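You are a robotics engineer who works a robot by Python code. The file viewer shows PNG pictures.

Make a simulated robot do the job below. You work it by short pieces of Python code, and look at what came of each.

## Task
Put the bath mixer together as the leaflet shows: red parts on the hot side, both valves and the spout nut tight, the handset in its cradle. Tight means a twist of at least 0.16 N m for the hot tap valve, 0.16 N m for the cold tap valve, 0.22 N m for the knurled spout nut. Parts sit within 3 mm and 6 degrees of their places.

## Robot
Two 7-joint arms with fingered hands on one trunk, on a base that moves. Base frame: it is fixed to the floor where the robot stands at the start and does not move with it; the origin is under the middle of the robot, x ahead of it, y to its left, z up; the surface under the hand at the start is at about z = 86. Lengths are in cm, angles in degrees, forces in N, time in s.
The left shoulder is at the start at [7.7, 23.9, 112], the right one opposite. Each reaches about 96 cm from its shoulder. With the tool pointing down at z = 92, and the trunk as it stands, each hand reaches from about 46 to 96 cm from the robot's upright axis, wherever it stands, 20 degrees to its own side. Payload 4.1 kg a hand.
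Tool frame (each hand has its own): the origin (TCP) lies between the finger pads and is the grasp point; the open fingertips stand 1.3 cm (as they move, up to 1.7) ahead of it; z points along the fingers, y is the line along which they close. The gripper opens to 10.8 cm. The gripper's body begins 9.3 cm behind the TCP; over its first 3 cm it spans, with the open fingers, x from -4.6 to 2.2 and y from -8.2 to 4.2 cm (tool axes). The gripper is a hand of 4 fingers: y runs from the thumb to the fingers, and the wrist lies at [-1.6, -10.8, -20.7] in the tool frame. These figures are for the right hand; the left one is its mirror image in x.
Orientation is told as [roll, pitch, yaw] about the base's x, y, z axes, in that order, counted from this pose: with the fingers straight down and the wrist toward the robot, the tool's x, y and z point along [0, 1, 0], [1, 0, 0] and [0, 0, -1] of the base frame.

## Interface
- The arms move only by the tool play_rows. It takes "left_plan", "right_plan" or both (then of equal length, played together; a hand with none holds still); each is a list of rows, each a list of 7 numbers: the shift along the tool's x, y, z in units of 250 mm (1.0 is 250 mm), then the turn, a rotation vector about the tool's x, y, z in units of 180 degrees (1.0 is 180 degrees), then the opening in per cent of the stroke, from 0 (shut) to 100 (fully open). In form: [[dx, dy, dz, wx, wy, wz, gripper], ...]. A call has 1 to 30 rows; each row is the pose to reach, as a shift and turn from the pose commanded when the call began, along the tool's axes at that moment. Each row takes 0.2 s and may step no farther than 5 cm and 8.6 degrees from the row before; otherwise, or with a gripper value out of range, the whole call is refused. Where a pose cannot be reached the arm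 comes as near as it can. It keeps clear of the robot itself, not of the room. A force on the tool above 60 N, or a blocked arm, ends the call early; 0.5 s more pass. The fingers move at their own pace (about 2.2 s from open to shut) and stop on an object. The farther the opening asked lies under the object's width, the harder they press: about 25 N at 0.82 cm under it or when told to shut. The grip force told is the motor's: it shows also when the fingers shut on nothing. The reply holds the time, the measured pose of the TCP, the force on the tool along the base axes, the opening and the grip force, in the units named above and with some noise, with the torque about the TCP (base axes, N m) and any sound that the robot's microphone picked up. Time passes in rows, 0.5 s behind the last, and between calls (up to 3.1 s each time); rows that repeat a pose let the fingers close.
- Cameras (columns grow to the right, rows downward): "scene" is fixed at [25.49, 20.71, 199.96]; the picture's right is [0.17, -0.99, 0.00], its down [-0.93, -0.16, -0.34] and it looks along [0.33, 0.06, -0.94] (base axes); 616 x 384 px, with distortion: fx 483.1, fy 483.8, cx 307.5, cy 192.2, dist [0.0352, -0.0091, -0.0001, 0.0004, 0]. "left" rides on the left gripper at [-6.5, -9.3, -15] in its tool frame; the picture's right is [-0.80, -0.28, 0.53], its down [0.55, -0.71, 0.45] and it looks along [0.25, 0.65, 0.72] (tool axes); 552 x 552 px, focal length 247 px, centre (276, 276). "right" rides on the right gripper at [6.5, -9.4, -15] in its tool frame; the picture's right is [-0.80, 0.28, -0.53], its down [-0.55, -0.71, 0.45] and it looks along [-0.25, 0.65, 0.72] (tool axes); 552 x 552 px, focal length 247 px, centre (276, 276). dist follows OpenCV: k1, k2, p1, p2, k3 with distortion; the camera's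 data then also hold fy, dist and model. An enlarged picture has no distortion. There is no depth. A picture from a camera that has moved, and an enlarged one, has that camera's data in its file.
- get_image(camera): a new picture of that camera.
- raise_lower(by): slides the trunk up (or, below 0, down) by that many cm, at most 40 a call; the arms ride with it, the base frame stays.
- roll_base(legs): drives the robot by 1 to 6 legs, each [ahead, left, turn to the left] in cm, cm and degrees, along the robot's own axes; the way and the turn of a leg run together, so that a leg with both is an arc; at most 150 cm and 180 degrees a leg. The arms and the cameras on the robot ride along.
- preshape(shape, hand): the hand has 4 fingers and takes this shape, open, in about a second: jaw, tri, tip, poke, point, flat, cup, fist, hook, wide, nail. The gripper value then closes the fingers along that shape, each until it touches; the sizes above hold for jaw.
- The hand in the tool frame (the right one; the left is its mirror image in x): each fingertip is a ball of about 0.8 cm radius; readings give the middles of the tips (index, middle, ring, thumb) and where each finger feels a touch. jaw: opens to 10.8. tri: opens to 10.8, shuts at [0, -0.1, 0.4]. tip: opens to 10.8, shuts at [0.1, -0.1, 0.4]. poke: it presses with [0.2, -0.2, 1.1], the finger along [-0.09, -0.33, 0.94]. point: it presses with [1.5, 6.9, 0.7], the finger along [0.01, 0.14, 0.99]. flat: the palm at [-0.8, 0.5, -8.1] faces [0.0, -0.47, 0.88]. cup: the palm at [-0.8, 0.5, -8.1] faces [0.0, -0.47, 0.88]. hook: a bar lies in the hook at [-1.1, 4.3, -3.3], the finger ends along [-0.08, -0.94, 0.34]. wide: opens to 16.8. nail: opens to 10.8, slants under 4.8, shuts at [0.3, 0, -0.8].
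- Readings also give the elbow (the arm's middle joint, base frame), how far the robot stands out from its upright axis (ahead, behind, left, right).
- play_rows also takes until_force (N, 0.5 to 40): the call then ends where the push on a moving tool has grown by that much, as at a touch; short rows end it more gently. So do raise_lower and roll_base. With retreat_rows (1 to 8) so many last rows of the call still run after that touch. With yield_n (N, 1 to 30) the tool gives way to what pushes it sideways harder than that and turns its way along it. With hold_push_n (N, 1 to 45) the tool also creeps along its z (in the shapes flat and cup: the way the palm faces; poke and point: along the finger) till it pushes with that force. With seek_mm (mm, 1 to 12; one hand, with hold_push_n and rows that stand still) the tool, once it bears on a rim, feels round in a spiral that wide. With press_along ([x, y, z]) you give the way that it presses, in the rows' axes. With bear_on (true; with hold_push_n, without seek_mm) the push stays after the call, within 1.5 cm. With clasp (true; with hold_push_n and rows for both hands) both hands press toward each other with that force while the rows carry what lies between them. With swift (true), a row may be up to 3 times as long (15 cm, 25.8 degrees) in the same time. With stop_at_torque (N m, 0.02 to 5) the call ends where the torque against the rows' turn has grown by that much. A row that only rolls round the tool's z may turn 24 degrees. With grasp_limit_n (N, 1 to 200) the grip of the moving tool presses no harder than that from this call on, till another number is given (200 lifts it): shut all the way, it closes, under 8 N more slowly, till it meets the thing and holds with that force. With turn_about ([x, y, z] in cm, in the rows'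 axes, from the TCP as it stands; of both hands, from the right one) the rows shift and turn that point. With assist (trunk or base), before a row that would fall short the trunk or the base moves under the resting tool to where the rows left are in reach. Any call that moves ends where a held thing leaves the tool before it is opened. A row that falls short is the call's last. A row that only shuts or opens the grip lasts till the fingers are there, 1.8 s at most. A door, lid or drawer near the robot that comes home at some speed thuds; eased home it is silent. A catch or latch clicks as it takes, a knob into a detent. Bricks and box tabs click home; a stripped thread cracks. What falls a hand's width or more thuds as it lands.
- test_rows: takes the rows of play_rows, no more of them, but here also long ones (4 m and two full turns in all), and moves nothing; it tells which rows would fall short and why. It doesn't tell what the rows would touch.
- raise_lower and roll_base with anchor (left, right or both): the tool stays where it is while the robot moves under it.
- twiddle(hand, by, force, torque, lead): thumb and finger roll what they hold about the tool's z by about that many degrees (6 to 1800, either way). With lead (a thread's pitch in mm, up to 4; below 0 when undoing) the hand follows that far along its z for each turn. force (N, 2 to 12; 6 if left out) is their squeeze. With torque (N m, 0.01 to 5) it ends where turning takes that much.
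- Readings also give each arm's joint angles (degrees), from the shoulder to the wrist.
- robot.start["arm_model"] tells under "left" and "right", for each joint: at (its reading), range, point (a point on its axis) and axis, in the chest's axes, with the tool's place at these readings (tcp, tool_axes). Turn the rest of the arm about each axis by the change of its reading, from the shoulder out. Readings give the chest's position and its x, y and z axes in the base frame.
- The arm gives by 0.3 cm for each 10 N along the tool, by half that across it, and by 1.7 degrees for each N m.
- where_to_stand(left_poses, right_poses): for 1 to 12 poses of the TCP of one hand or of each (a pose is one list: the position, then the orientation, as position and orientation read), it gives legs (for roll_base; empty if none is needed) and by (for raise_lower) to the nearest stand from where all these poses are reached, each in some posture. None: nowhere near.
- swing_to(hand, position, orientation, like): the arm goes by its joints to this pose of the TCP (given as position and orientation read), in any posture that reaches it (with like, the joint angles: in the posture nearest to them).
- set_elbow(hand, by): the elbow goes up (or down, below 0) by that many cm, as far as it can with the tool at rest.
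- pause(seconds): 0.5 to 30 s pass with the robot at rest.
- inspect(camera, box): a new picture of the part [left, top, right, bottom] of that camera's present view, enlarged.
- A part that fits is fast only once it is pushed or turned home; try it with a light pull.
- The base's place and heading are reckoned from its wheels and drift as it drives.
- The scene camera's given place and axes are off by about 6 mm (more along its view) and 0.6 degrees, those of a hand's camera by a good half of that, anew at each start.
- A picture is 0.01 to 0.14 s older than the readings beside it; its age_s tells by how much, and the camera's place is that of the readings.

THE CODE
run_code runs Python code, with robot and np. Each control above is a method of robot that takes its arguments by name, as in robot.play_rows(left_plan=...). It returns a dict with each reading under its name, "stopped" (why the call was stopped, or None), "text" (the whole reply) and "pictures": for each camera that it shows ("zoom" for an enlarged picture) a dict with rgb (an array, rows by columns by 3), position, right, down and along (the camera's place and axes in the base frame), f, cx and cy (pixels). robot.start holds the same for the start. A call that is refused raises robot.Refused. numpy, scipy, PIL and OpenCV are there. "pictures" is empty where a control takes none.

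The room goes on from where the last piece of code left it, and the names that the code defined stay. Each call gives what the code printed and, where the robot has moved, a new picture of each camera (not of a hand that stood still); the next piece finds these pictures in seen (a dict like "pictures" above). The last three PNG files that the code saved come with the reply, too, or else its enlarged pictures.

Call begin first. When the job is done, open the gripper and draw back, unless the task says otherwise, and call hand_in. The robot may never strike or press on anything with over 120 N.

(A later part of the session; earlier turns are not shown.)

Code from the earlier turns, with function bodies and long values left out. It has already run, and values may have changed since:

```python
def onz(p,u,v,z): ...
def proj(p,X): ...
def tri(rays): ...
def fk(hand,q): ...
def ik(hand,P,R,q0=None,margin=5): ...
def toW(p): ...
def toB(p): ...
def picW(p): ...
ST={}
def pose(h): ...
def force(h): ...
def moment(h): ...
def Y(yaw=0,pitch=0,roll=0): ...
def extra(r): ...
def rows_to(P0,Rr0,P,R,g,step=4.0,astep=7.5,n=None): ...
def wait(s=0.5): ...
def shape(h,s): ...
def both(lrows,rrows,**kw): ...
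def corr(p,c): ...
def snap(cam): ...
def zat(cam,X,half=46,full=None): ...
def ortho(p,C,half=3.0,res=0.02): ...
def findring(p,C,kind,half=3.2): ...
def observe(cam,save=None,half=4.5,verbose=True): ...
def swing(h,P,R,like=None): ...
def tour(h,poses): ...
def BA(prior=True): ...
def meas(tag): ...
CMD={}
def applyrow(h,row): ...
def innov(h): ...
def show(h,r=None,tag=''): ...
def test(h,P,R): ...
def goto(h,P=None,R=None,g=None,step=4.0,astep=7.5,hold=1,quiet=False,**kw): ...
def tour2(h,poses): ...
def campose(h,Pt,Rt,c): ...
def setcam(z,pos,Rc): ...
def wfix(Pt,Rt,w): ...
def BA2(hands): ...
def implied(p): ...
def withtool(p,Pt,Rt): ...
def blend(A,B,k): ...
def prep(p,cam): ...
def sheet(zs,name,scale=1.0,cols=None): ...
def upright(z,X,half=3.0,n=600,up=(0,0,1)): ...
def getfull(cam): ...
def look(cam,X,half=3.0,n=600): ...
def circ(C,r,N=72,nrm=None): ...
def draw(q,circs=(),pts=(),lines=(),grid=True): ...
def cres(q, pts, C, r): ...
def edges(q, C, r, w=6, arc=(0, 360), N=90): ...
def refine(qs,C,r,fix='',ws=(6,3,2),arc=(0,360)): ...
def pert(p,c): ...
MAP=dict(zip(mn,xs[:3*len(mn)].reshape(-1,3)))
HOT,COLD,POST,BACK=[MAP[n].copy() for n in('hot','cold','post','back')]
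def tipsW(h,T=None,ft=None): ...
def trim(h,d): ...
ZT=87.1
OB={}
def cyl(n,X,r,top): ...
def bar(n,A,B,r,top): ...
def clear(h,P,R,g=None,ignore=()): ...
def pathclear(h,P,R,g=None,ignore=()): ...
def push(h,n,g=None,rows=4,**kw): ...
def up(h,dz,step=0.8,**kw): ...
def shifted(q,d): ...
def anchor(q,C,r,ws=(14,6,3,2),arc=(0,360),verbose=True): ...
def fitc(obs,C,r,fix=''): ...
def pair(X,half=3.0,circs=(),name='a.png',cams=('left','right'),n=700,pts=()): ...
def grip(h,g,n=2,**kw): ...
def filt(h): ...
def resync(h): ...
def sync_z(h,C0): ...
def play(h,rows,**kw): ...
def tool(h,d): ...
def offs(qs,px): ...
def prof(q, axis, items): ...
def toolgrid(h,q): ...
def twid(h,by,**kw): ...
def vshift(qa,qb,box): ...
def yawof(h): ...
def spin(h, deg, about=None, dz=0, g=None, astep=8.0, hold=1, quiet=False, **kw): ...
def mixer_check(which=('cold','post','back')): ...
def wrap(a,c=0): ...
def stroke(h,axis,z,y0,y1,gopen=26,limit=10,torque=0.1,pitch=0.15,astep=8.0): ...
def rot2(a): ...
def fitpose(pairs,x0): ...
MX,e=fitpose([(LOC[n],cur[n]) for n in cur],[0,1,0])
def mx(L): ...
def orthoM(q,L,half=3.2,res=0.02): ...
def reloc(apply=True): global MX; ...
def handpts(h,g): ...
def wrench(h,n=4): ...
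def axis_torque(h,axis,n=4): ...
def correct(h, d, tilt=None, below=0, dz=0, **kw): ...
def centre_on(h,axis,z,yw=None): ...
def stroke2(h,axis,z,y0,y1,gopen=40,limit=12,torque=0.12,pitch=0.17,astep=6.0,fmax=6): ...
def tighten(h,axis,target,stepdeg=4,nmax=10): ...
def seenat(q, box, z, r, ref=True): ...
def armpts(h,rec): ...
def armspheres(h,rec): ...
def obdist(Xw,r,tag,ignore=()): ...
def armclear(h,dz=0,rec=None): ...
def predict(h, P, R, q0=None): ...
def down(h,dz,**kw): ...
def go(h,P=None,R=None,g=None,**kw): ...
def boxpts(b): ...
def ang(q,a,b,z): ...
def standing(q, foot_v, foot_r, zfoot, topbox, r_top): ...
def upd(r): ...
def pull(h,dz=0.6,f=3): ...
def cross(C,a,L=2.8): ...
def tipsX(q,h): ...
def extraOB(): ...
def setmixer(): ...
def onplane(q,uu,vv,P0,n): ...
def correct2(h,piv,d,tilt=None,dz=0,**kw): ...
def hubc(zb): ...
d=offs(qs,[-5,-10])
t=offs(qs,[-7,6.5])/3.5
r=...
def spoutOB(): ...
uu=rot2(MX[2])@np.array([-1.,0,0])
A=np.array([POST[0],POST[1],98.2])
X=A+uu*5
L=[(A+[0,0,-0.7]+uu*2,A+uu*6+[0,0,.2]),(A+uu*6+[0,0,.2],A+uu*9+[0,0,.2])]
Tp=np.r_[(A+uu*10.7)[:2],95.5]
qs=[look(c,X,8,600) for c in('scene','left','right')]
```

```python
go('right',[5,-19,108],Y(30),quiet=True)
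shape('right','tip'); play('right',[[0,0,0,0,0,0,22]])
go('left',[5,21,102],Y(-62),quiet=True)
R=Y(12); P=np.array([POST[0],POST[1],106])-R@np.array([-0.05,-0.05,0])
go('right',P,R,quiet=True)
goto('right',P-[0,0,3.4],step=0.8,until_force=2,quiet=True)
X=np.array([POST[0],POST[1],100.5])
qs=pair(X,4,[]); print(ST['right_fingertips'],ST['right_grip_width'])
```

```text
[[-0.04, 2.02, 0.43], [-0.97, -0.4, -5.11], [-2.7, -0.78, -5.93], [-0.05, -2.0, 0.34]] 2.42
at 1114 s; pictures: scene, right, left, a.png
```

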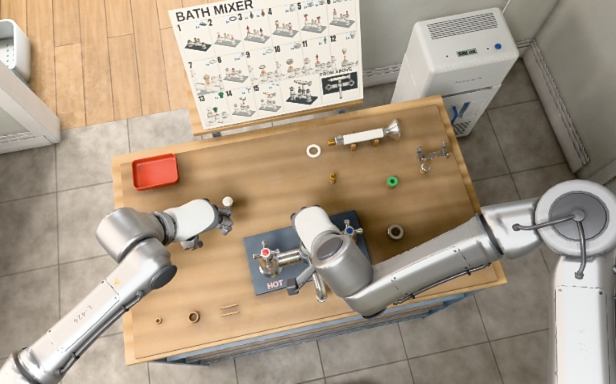

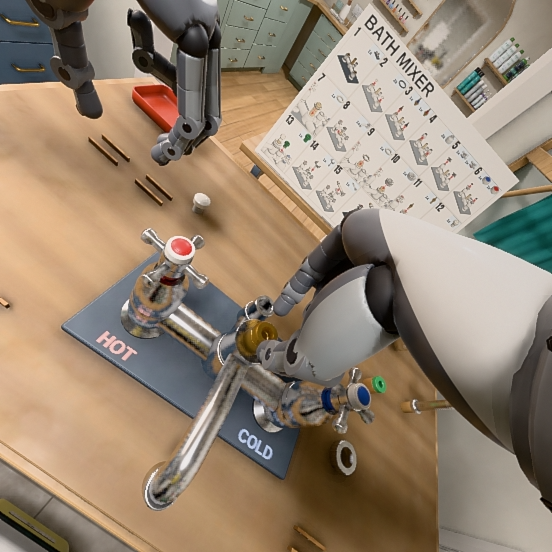

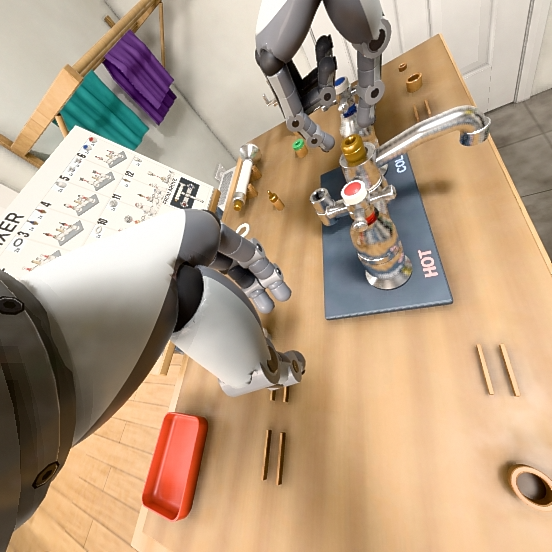

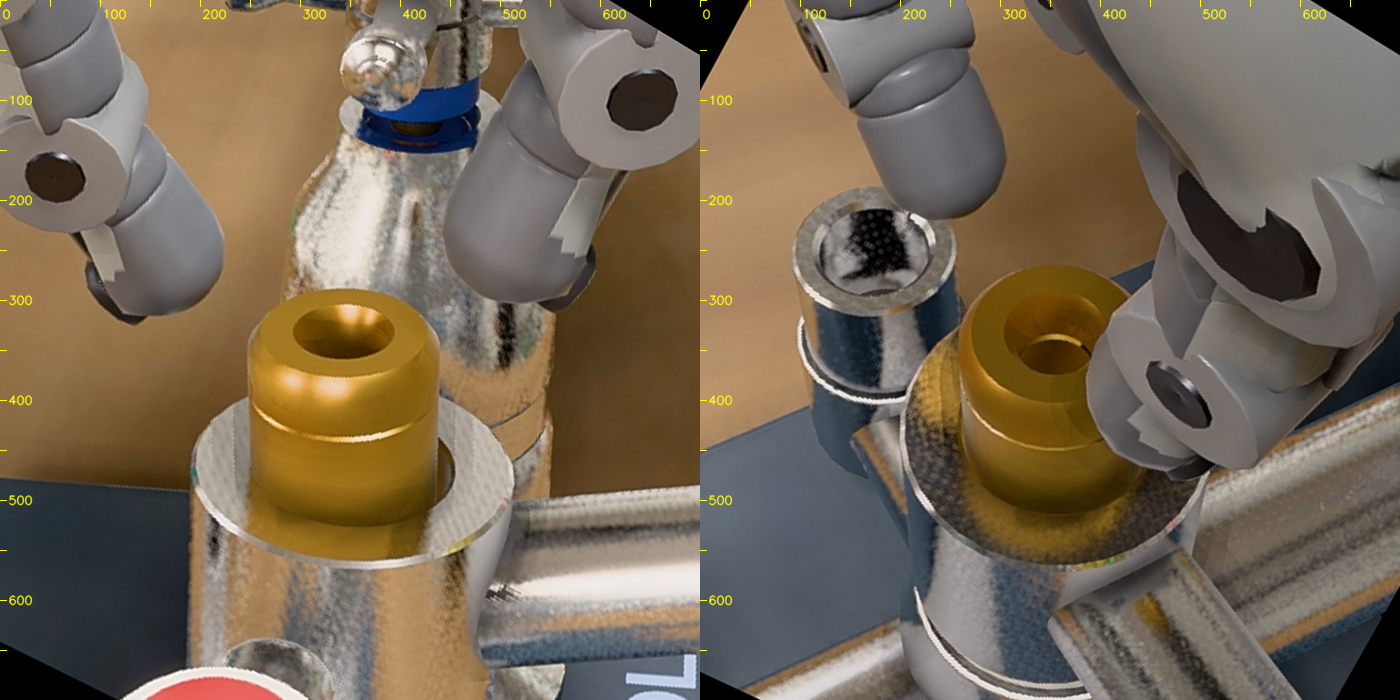

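```python
goto('right',CMD['right'][0]+[-0.1,0,0],g=21,hold=2,quiet=True)
r=down('right',2.7,step=0.15,until=2.5)
if CMD['right'][0][2]<100.6: push('right',8,rows=10)
qs=pair(np.array([POST[0],POST[1],99]),4,[])
```

```text
down R cmd [ -0.34   1.37 100.21] [-0.  0. 12.] rd-cmd [0.11 0.14 0.  ] [-0.2  0.   0. ] F [0.8 0.1 1.5] M [-0.   -0.03  0.01] w 2.32 gf 0.0 t 1119.2 >> right_touch: [[0.12, 1.6, 1.01], -, -, -] | stopped in row 20 (right hand): the force on the tool changed by as much as was asked; the commanded pose now lies on the row's line, as far along as the tool got
push R cmd [ -0.34   1.37 100.05] [-0.  0. 12.] rd-cmd [0.12 0.01 0.  ] [-0.2  0.   0. ] F [-0.7 -2.2  8.2] M [-0.03  0.03 -0.01] w 2.36 gf 4.4 t 1121.7 >> right_mean force: [0.1, -0.77, 7.06] | right_touch: [[0.08, 1.72, 0.99], -, -, [-0.1, -1.56, 0.8]]
at 1122 s; pictures: scene, right, a.png
```

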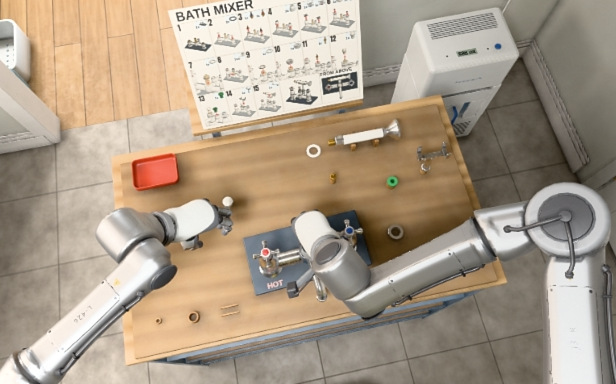

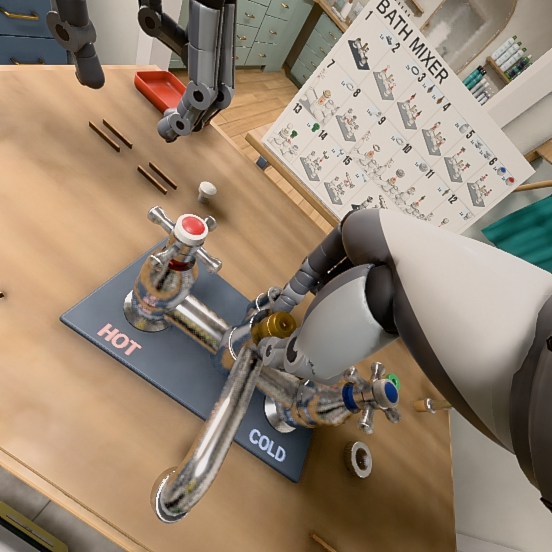

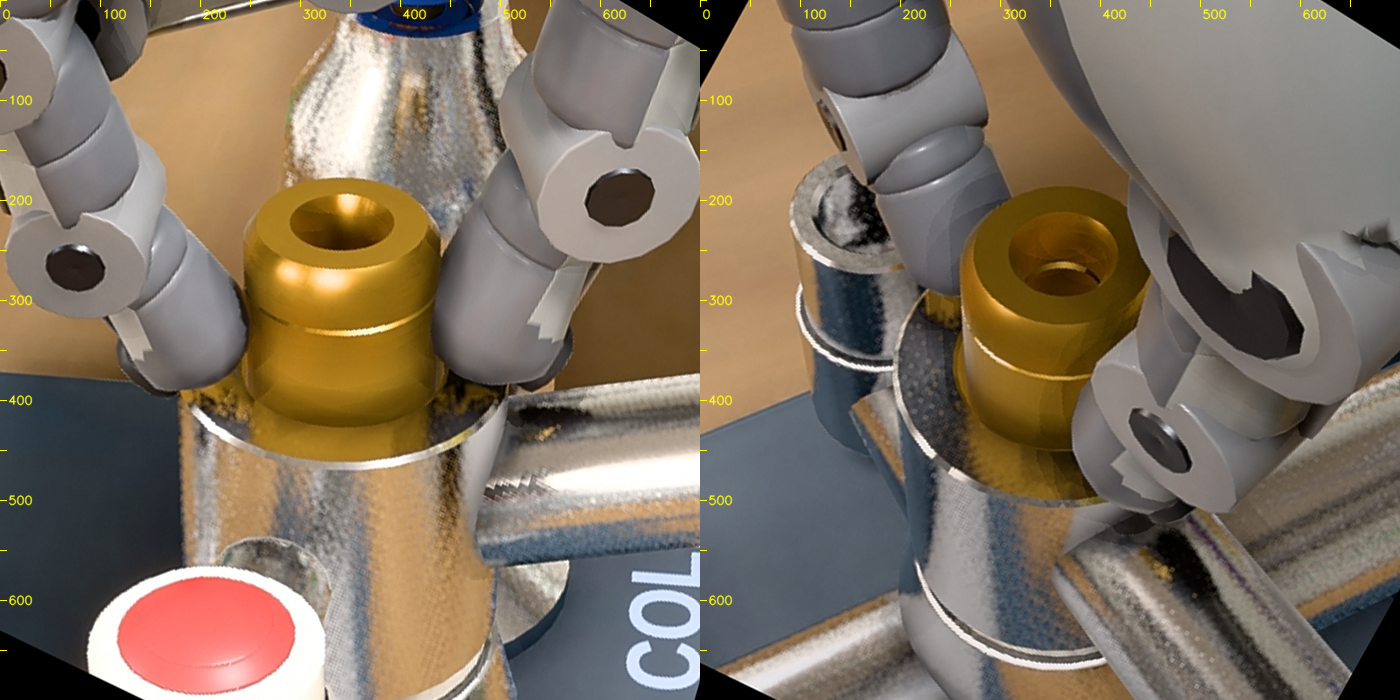

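```python
up('right',0.4,step=0.2,quiet=True); grip('right',28,1); up('right',7,step=1.0,quiet=True)
W1=np.array([MAP['w1'][0],MAP['w1'][1],ZT+0.28])
print(OB['pin'],OB['knob'])
shape('right','nail'); play('right',[[0,0,0,0,0,0,43]])
shape('left','nail'); play('left',[[0,0,0,0,0,0,43]])
for h,yws in(('right',(0,15,30,45,60,75)),('left',(-15,-30,-45,-60))):
    for yw in yws:
        P=[W1[0],W1[1],87.3]; rec,e=predict(h,P,Y(yw))
        print(h,yw,'err',round(e,2),armclear(h,rec=rec)[:2],clear(h,P,Y(yw),43)[:2], np.round(rec[h+'_joint angles']))
```

```text
grip R cmd [ -0.34   1.37 100.45] [-0.  0. 12.] rd-cmd [ 0.29 -0.03 -0.36] [-0.2  0.1  0. ] F [-0.6  0.7 -0.4] M [0.04 0.01 0.  ] w 2.96 gf 0.0 t 1124.2 >> right_mean force: [-0.45, -0.09, 0.5]
[(array([17.94, -8.5 ]), 0.8, 91.5)] [(array([16.78, 17.8 ]), 1.2, 90)]
right 0 err 0.0 [(1.87, 'cold', 'forearm'), (6.45, 'back', 'disc')] [(-0.85, 'handset', 'ring'), (2.17, 'pin', 'thumb2')] [  81.   18. -107.   49.   65.  -38.   72.]
right 15 err 0.0 [(3.12, 'cold', 'forearm'), (8.26, 'back', 'disc')] [(-1.0, 'handset', 'ring'), (1.72, 'pin', 'thumb2')] [  82.   19. -108.   49.   76.  -29.   52.]
right 30 err 0.0 [(5.66, 'cold', 'forearm'), (11.05, 'back', 'disc')] [(-1.0, 'handset', 'ring'), (2.06, 'pin', 'thumb2')] [  82.   18. -104.   42.  101.  -27.   13.]
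right 45 err 1.16 [(7.23, 'cold', 'forearm'), (9.93, 'cradle', 'housing')] [(-0.61, 'handset', 'ring'), (3.03, 'pin', 'thumb2')] [ 75.  12. -69.  25.  96. -43. -28.]
right 60 err 5.25 [(7.58, 'cold', 'forearm'), (7.6, 'cradle', 'housing')] [(-1.11, 'handset', 'thumb2'), (4.31, 'pin', 'thumb2')] [ 77.   6. -58.   8. 104. -56. -58.]
right 75 err 7.29 [(5.26, 'cold', 'forearm'), (6.97, 'cradle', 'housing')] [(-1.6, 'handset', 'thumb2'), (5.7, 'pin', 'thumb2')] [ 63.  26. -60.  60.  94. -56. -43.]
left -15 err 2.26 [(3.3, 'cold', 'forearm'), (4.24, 'post', 'forearm')] [(1.66, 'handset', 'index'), (3.75, 'pin', 'thumb2')] [ 79.  -4. -88.  15.  77. -37.  30.]
left -30 err 2.83 [(2.85, 'cold', 'forearm'), (5.32, 'post', 'forearm')] [(0.81, 'handset', 'index2'), (5.12, 'pin', 'thumb2')] [ 79. -12. -78.   2. 101. -39. -15.]
left -45 err 15.88 [(3.77, 'hot', 'elbow'), (5.22, 'post', 'forearm')] [(-0.37, 'handset', 'index2'), (6.5, 'pin', 'thumb2')] [ 75.   2. -72.  23.  91. -39. -19.]
left -60 err 48.32 [(5.88, 'hot', 'disc'), (12.65, 'body', 'disc')] [(-1.1, 'handset', 'index2'), (7.69, 'pin', 'thumb')] [ 67.  45. -78.  85.  68. -37.  10.]
at 1132 s; pictures: scene, right, left
```

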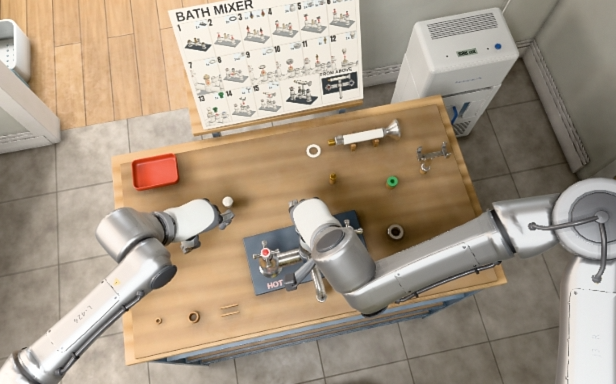

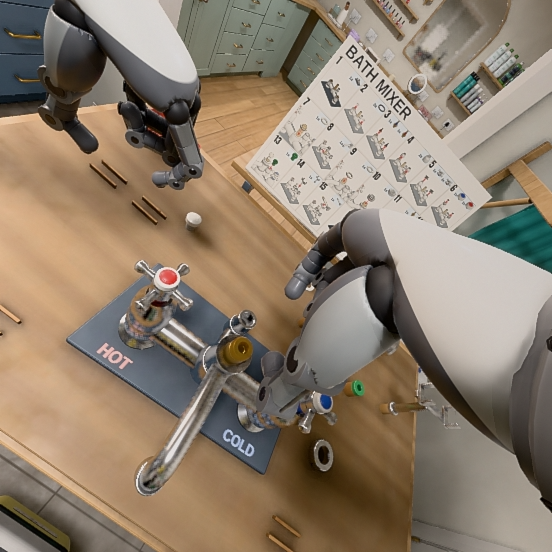

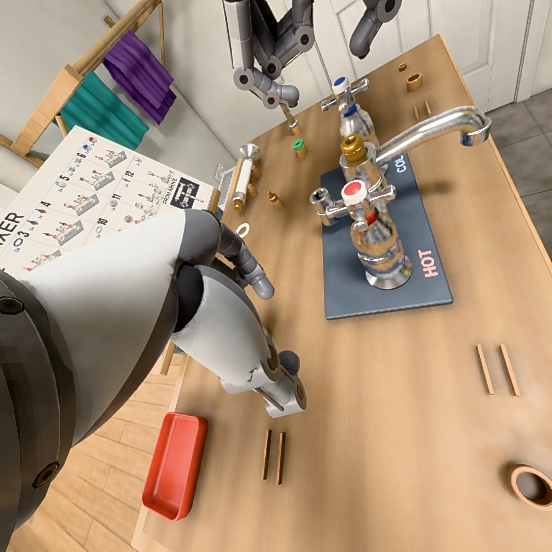

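```python
go('right',[10,-3,108],Y(25),quiet=True)
go('right',[W1[0]-2,W1[1]+1,106],Y(25),quiet=True)
go('right',[W1[0]-2,W1[1]+3,97],Y(25))
go('left',[5,22,108],Y(-62),quiet=True); go('left',[22,15,105],Y(-62),quiet=True)
HS=np.array([27.3,-13,90])
qs=[look('left',HS,9,800),look('right',HS,9,800)]
sheet([draw(q) for q in qs],'a.png')
```

```text
R cmd [24.87 -2.37 96.94] [-0. -0. 25.] rd-cmd [ 0.24  0.01 -0.2 ] [-0.2 -0.3 -0.1] F [ 0.1 -0.4 -0.1] M [-0.    0.02 -0.04] w 4.86 gf 0.0 t 1136.4
at 1139 s; pictures: scene, right, left, a.png
```

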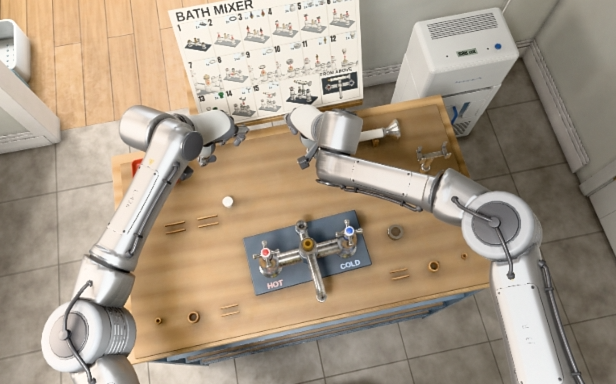

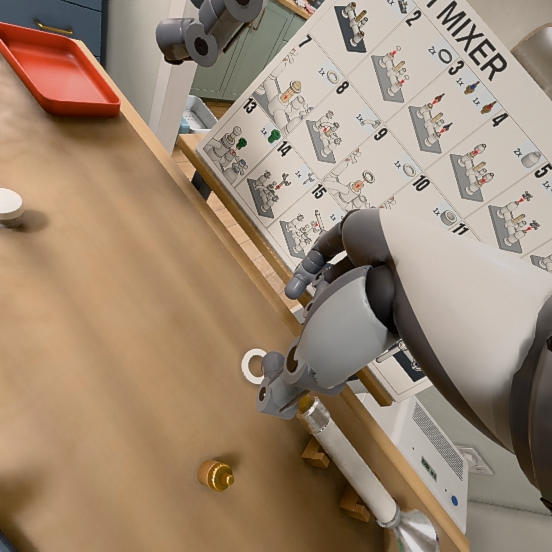

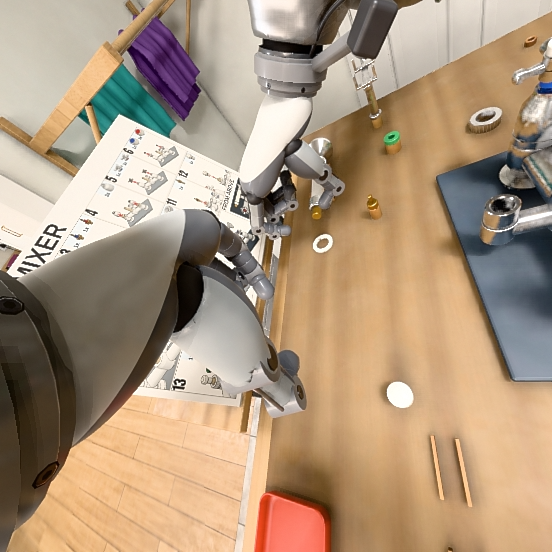

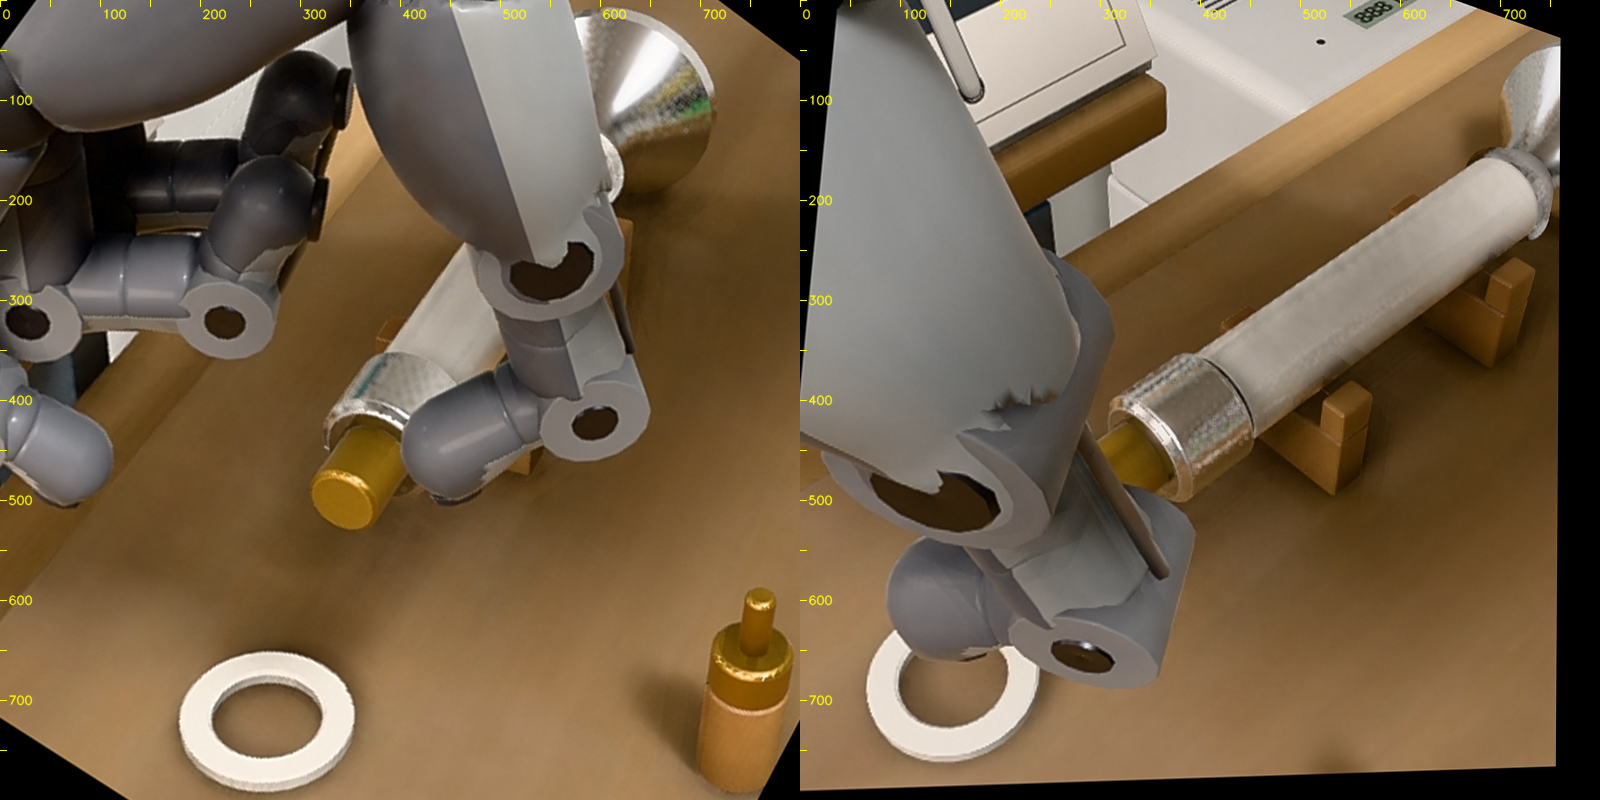

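```python
ql,qr=qs
import inspect as _i
print('washer L',onz(ql,267,716,ZT+0.28),'R',onz(qr,153,683,ZT+0.28))
for z in(89.5,90,90.5): print(z,'brass end',onz(ql,342,501,z),'collar',onz(ql,372,452,z),onz(qr,350,448,z))
```

```text
washer L [26.86 -5.38 87.38] R [26.66 -5.33 87.38]
89.5 brass end [27.26 -9.89 89.5 ] collar [ 27.35 -11.63  89.5 ] [ 27.31 -11.51  89.5 ]
90 brass end [27.01 -9.4  90.  ] collar [ 27.1  -11.11  90.  ] [ 27.   -11.26  90.  ]
90.5 brass end [26.77 -8.9  90.5 ] collar [ 26.86 -10.58  90.5 ] [ 26.69 -11.01  90.5 ]
at 1139 s; pictures: none, as the robot has not moved
```

```python
OB['handset']=[(np.array([27.25,l]),0.75,90.4) for l in(-10.5,-11.2)]+[(np.array([27.25,l]),1.3,91.0) for l in np.arange(-12.7,-24.5,-1.0)]+[(np.array([27.25,-26.5]),2.6,92.3)]
cyl('rest1',[25.4,-15.3],0.7,89.6); cyl('rest2',[25.4,-21.3],0.7,89.6)
R=Y(24)
go('right',[W1[0],W1[1],97],R,quiet=True)
go('right',[W1[0],W1[1],91],R,step=1.0)
q=look('right',W1,3.2,700); ql=look('left',[27,-7,90],6,700)
print(clear('right',[W1[0],W1[1],87.3],R,43),armclear('right',-3.7)[:2])
sheet([draw(q,[(W1,1.8)]),draw(ql)],'a.png')
```

```text
R cmd [26.86 -5.38 91.01] [-0.  0. 24.] rd-cmd [ 0.1  -0.06  0.05] [-0.2  0.   0.2] F [-0.4 -0.5  0.6] M [0.03 0.01 0.  ] w 4.86 gf 0.0 t 1141.8 
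[(1.36, 'handset', 'ring'), (1.83, 'pin', 'thumb2'), (6.07, 'rest1', 'thumb2')] [(4.32, 'cold', 'forearm'), (9.8, 'back', 'disc')]
at 1142 s; pictures: scene, right, a.png
```

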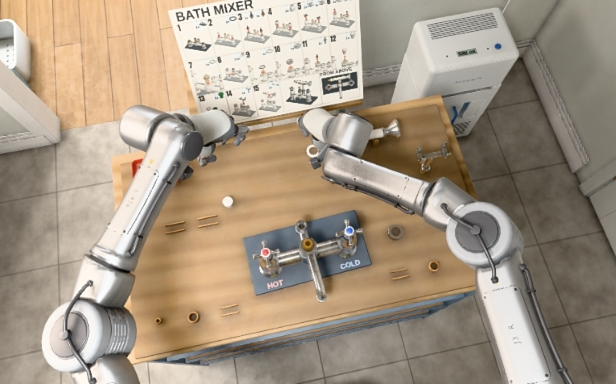

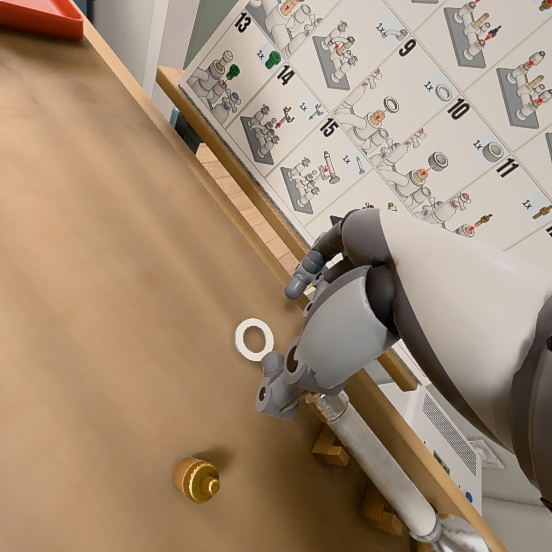

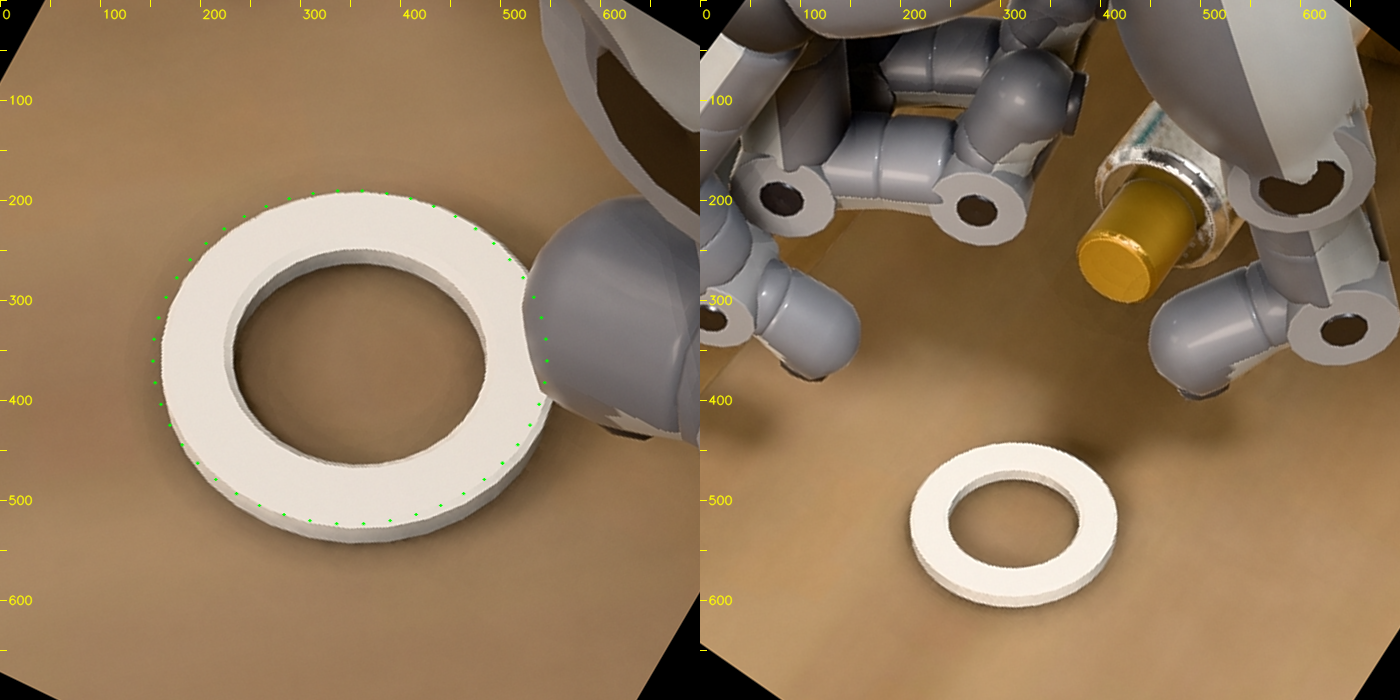

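```python
W1=seenat(q,(161,554,192,527),ZT+0.28,1.8)
R=Y(24); goto('right',np.r_[W1[:2],90.5]-R@np.array([-0.15,0,0]),R,g=42,quiet=True,hold=2)
r=down('right',CMD['right'][0][2]-(ZT+0.4),step=0.2,until=2.0)
qa=[look('left',[27,-7,89],6,700)]
if not r['stopped'] or CMD['right'][0][2]<ZT+0.6:
    push('right',3,rows=8); push('right',3,g=0,rows=8,grasp_limit_n=5)
    qa.append(look('right',W1,3.5,700))
    up('right',3.2,step=0.8)
    qa+=[look('left',CMD['right'][0],4,700),look('right',CMD['right'][0],3.5,700)]
sheet([draw(q) for q in qa],'a.png',cols=2)
```

```text
seen [26.76 -5.42 87.41] r 1.81 res 0.0037
down R cmd [26.7  -5.29 87.48] [-0.  0. 24.] rd-cmd [ 0.06 -0.04 -0.1 ] [-0.1  0.   0.1] F [ 0.6 -0.8 -0.6] M [0.01 0.04 0.  ] w 4.58 gf 0.0 t 1146.9 >> right_mean force: [-0.28, -0.27, -0.4]
push R cmd [26.7  -5.29 87.31] [-0.  0. 24.] rd-cmd [ 0.08 -0.04  0.  ] [-0.  -0.2  0.1] F [-1.2  0.5  3.3] M [ 0.05 -0.07  0.05] w 4.52 gf 0.0 t 1148.7 >> right_mean force: [-0.21, 0.54, 2.76] | right_touch: [[0.38, 2.82, 0.06], -, -, -]
push R cmd [26.7  -5.29 87.33] [-0.  0. 24.] rd-cmd [ 0.06 -0.05  0.  ] [-0.1  0.  -0. ] F [ 0.6 -0.1  4.3] M [ 0.01 -0.03 -0.01] w 2.81 gf 5.4 t 1151.5 >> right_mean force: [-0.05, -0.5, 3.07] | right_touch: [[0.03, 1.83, -0.24], -, -, [-0.33, -1.62, -0.21]]
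 R cmd [26.7  -5.29 90.49] [-0.  0. 24.] rd-cmd [-0.03 -0.07 -0.02] [-0.2  0.  -0. ] F [ 0.1  0.9 -0.6] M [-0.03  0.01  0.  ] w 2.74 gf 4.8 t 1152.9 >> right_touch: [[-0.32, 1.78, -0.05], -, -, [-0.53, -1.67, -0.07]]
at 1153 s; pictures: scene, right, a.png
```

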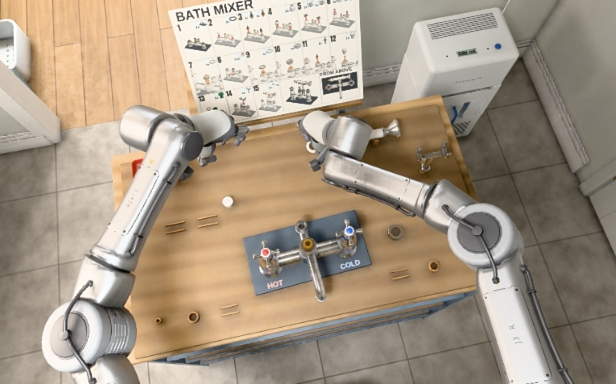

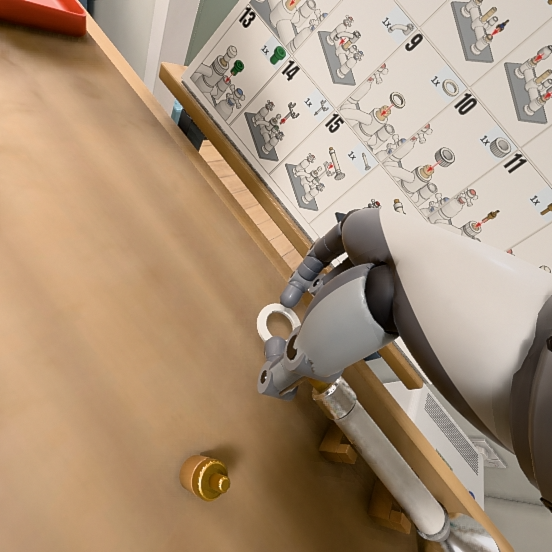

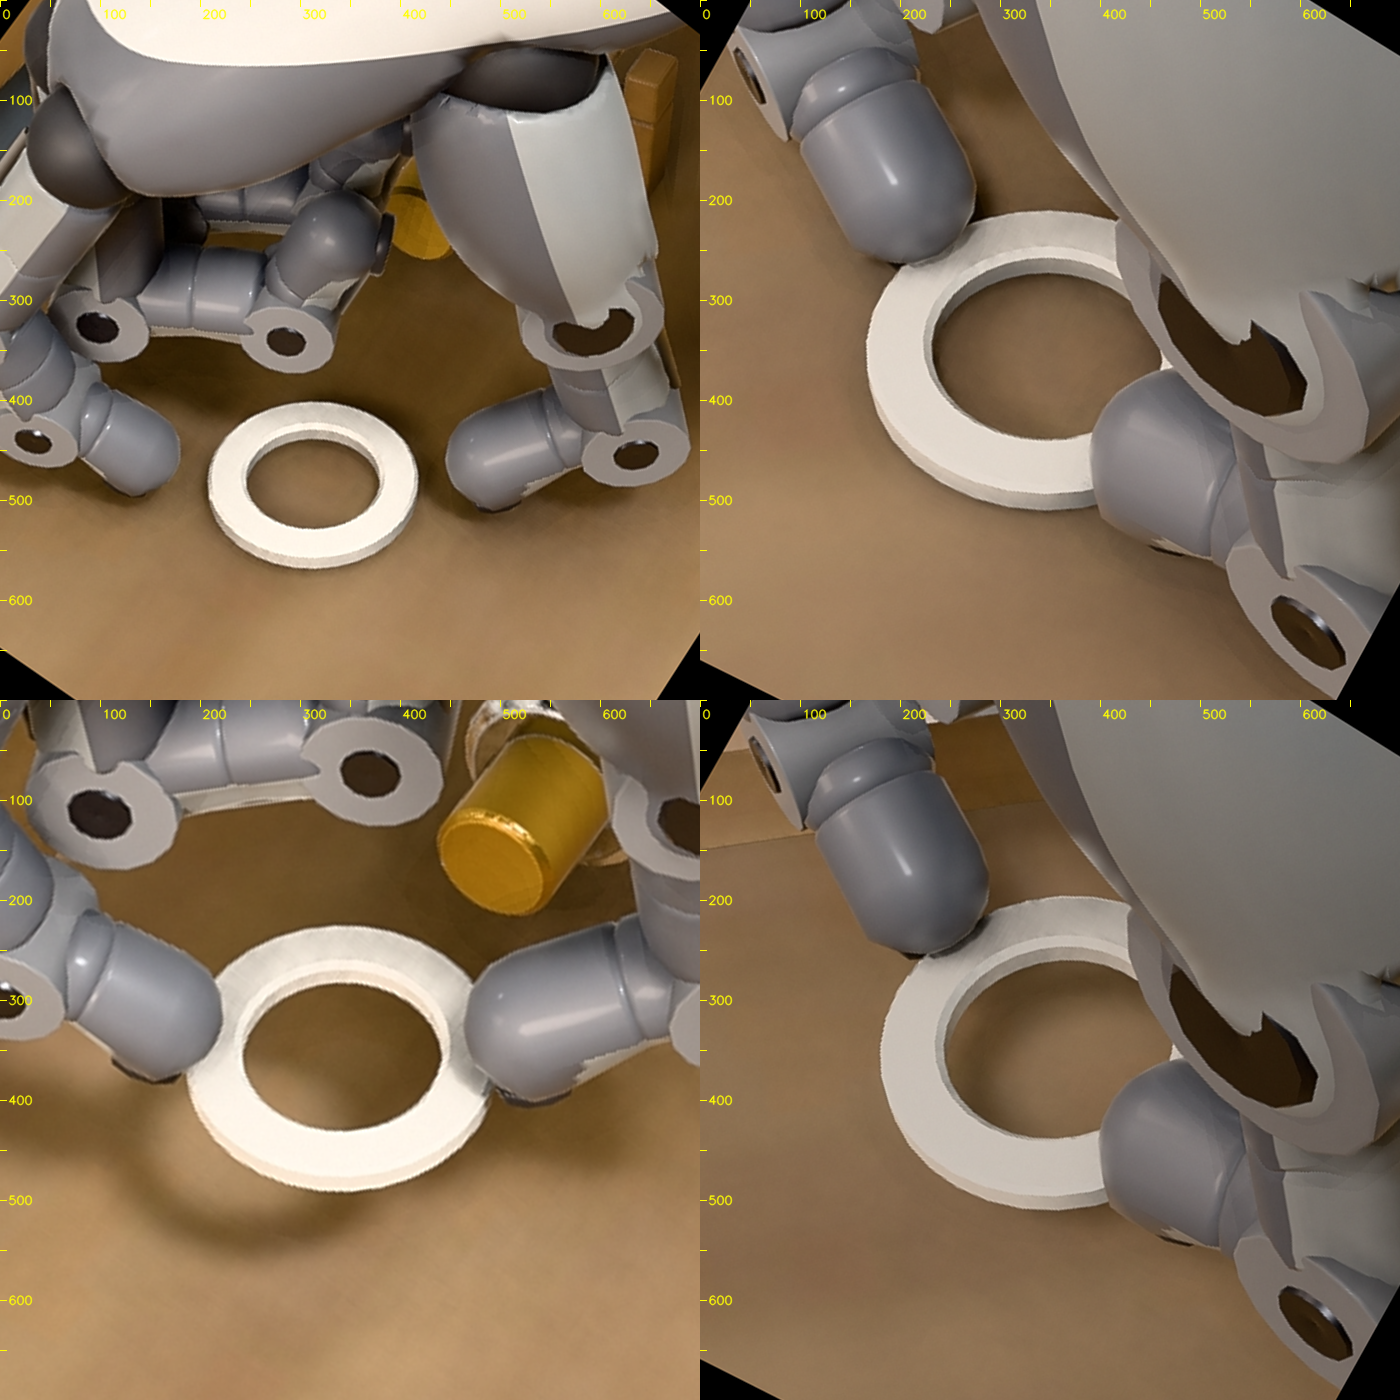

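```python
go('left',[6,24,108],Y(-62),quiet=True); go('left',[5,21,102],Y(-62),quiet=True)
go('right',[26,-5.3,107],Y(25),quiet=True,step=2.5)
go('right',[POST[0],POST[1],106.5],Y(27),quiet=True,step=2.5)
go('right',[POST[0]+0.05,POST[1]+0.05,101.8],Y(27),ignore=('post',),step=1.0,until_force=2)
X=np.array([POST[0],POST[1],101.2])
qs=pair(X,2.8,[(POST,1.07)])
```

```text
R cmd [ -0.23   1.38 101.79] [-0.  0. 27.] rd-cmd [ 0.01  0.16 -0.04] [-0.2  0.2 -0.2] F [-0.9  0.5  0.4] M [-0.04  0.01  0.01] w 2.76 gf 5.1 t 1163.6 >> right_touch: [[-0.46, 1.81, -0.03], -, -, [-0.51, -1.54, -0.05]]
at 1164 s; pictures: scene, right, left, a.png
```

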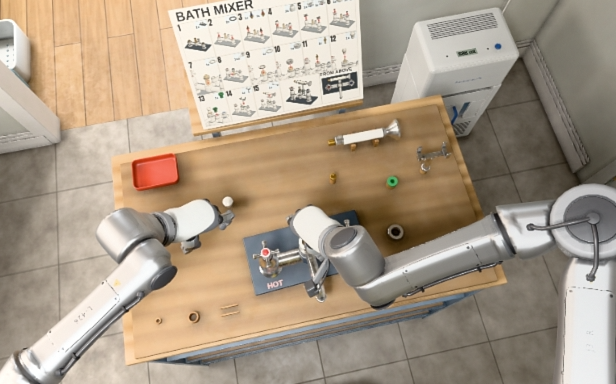

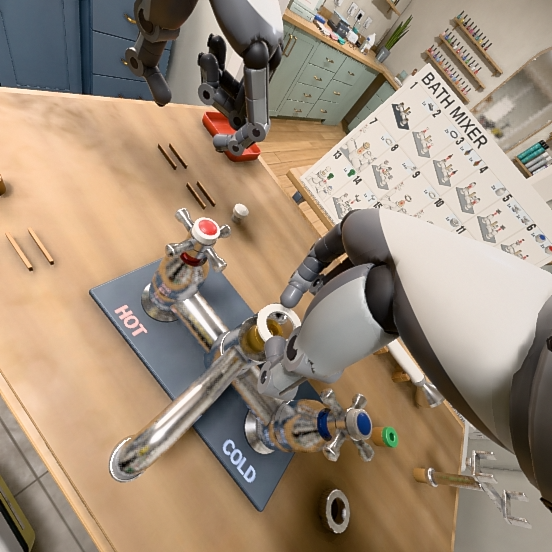

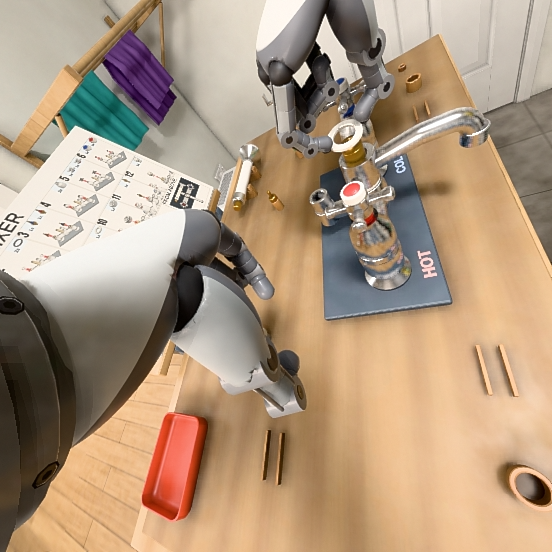

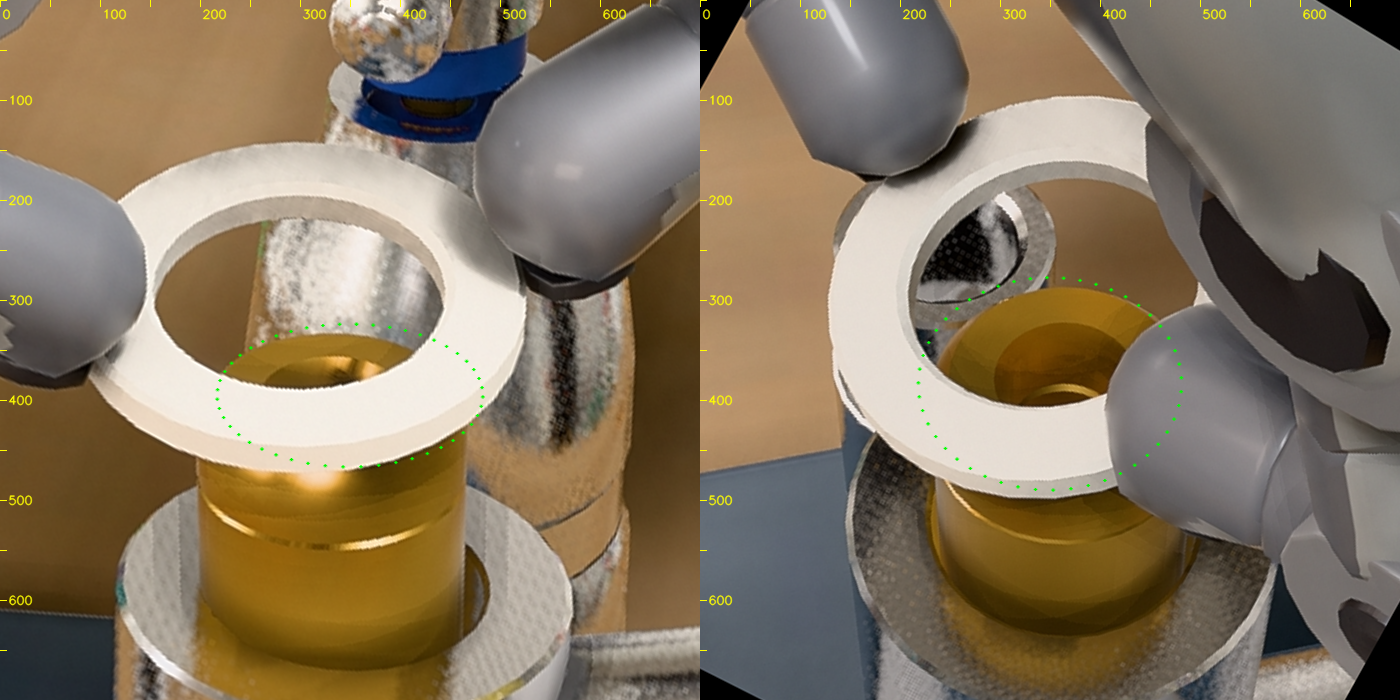

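```python
d=offs(qs,[-31,-5]); print(d)
correct('right',d,tilt=tool('right',[0.14,0,0])[:2],below=0.1,dz=-0.3)
X=np.array([POST[0],POST[1],101.0])
qs=pair(X,2.8,[])
```

```text
[0.25 0.   0.  ]
 R cmd [ -0.47   1.36 101.49] [ 8.  0. 27.] rd-cmd [ 0.07 -0.09  0.04] [-0.2 -0.2 -0.2] F [-0.1  0.4  0.3] M [ 0.03 -0.01  0.  ] w 2.76 gf 5.4 t 1165.6 >> right_mean force: [0.33, 0.34, -0.24] | right_touch: [[-0.43, 1.83, 0.05], -, -, [-0.45, -1.57, -0.07]]
at 1166 s; pictures: scene, right, a.png
```

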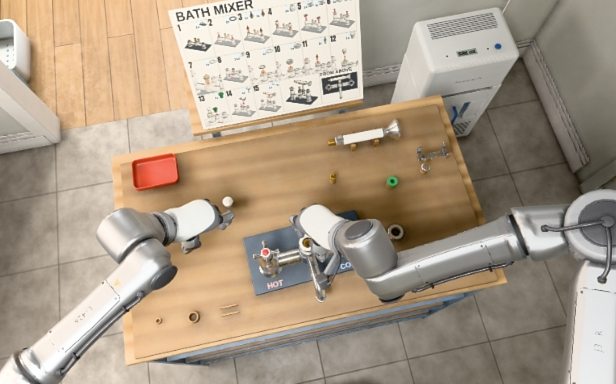

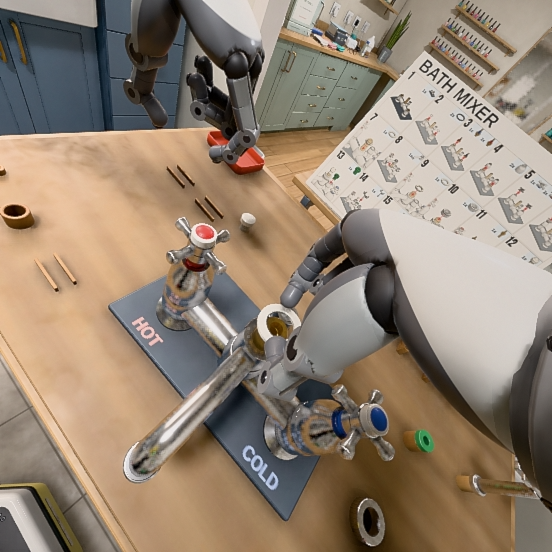

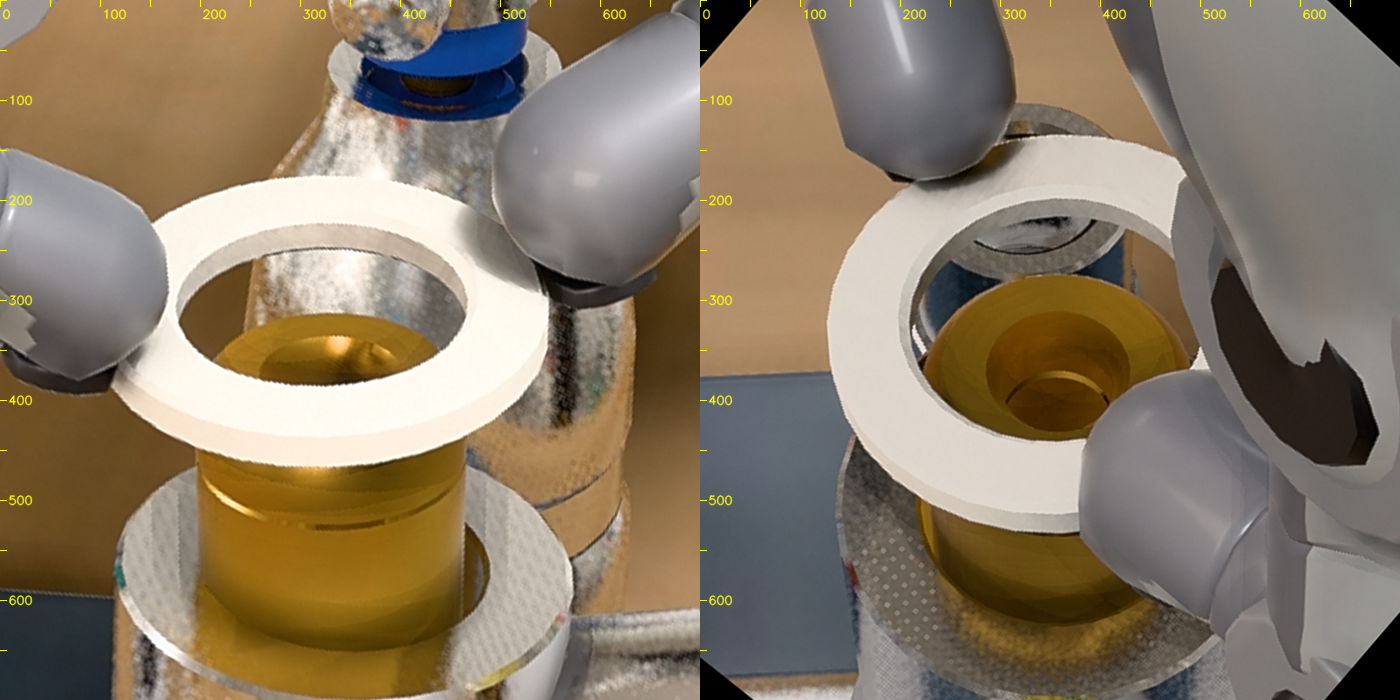

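```python
correct('right',offs(qs,[-8,-1]),quiet=True)
r=down('right',1.85,step=0.1,until=1.8)
X=np.array([POST[0],POST[1],99.8])
qa=[look('left',X,3.6,700)]
if not r['stopped']:
    grip('right',42,2)
    up('right',4,step=0.6,until_force=3,quiet=True)
    go('right',[POST[0]+1,POST[1]-2,107],Y(27),quiet=True)
    qa+=[look('left',X,3.6,700),look('right',X,3.6,700)]
sheet([draw(q) for q in qa],'a.png',0.85)
```

```text
down R cmd [ -0.54   1.35 100.23] [ 8.  0. 27.] rd-cmd [ 0.1  -0.02  0.  ] [-0.2 -0.2 -0.1] F [ 1.2 -0.   0. ] M [0.01 0.02 0.01] w 2.57 gf 4.9 t 1169.8 >> right_touch: [[-0.32, 1.67, -0.09], -, -, [-0.53, -1.73, 0.03]] | stopped in row 15 (right hand): the force on the tool changed by as much as was asked; the commanded pose now lies on the row's line, as far along as the tool got
at 1170 s; pictures: scene, right, a.png
```

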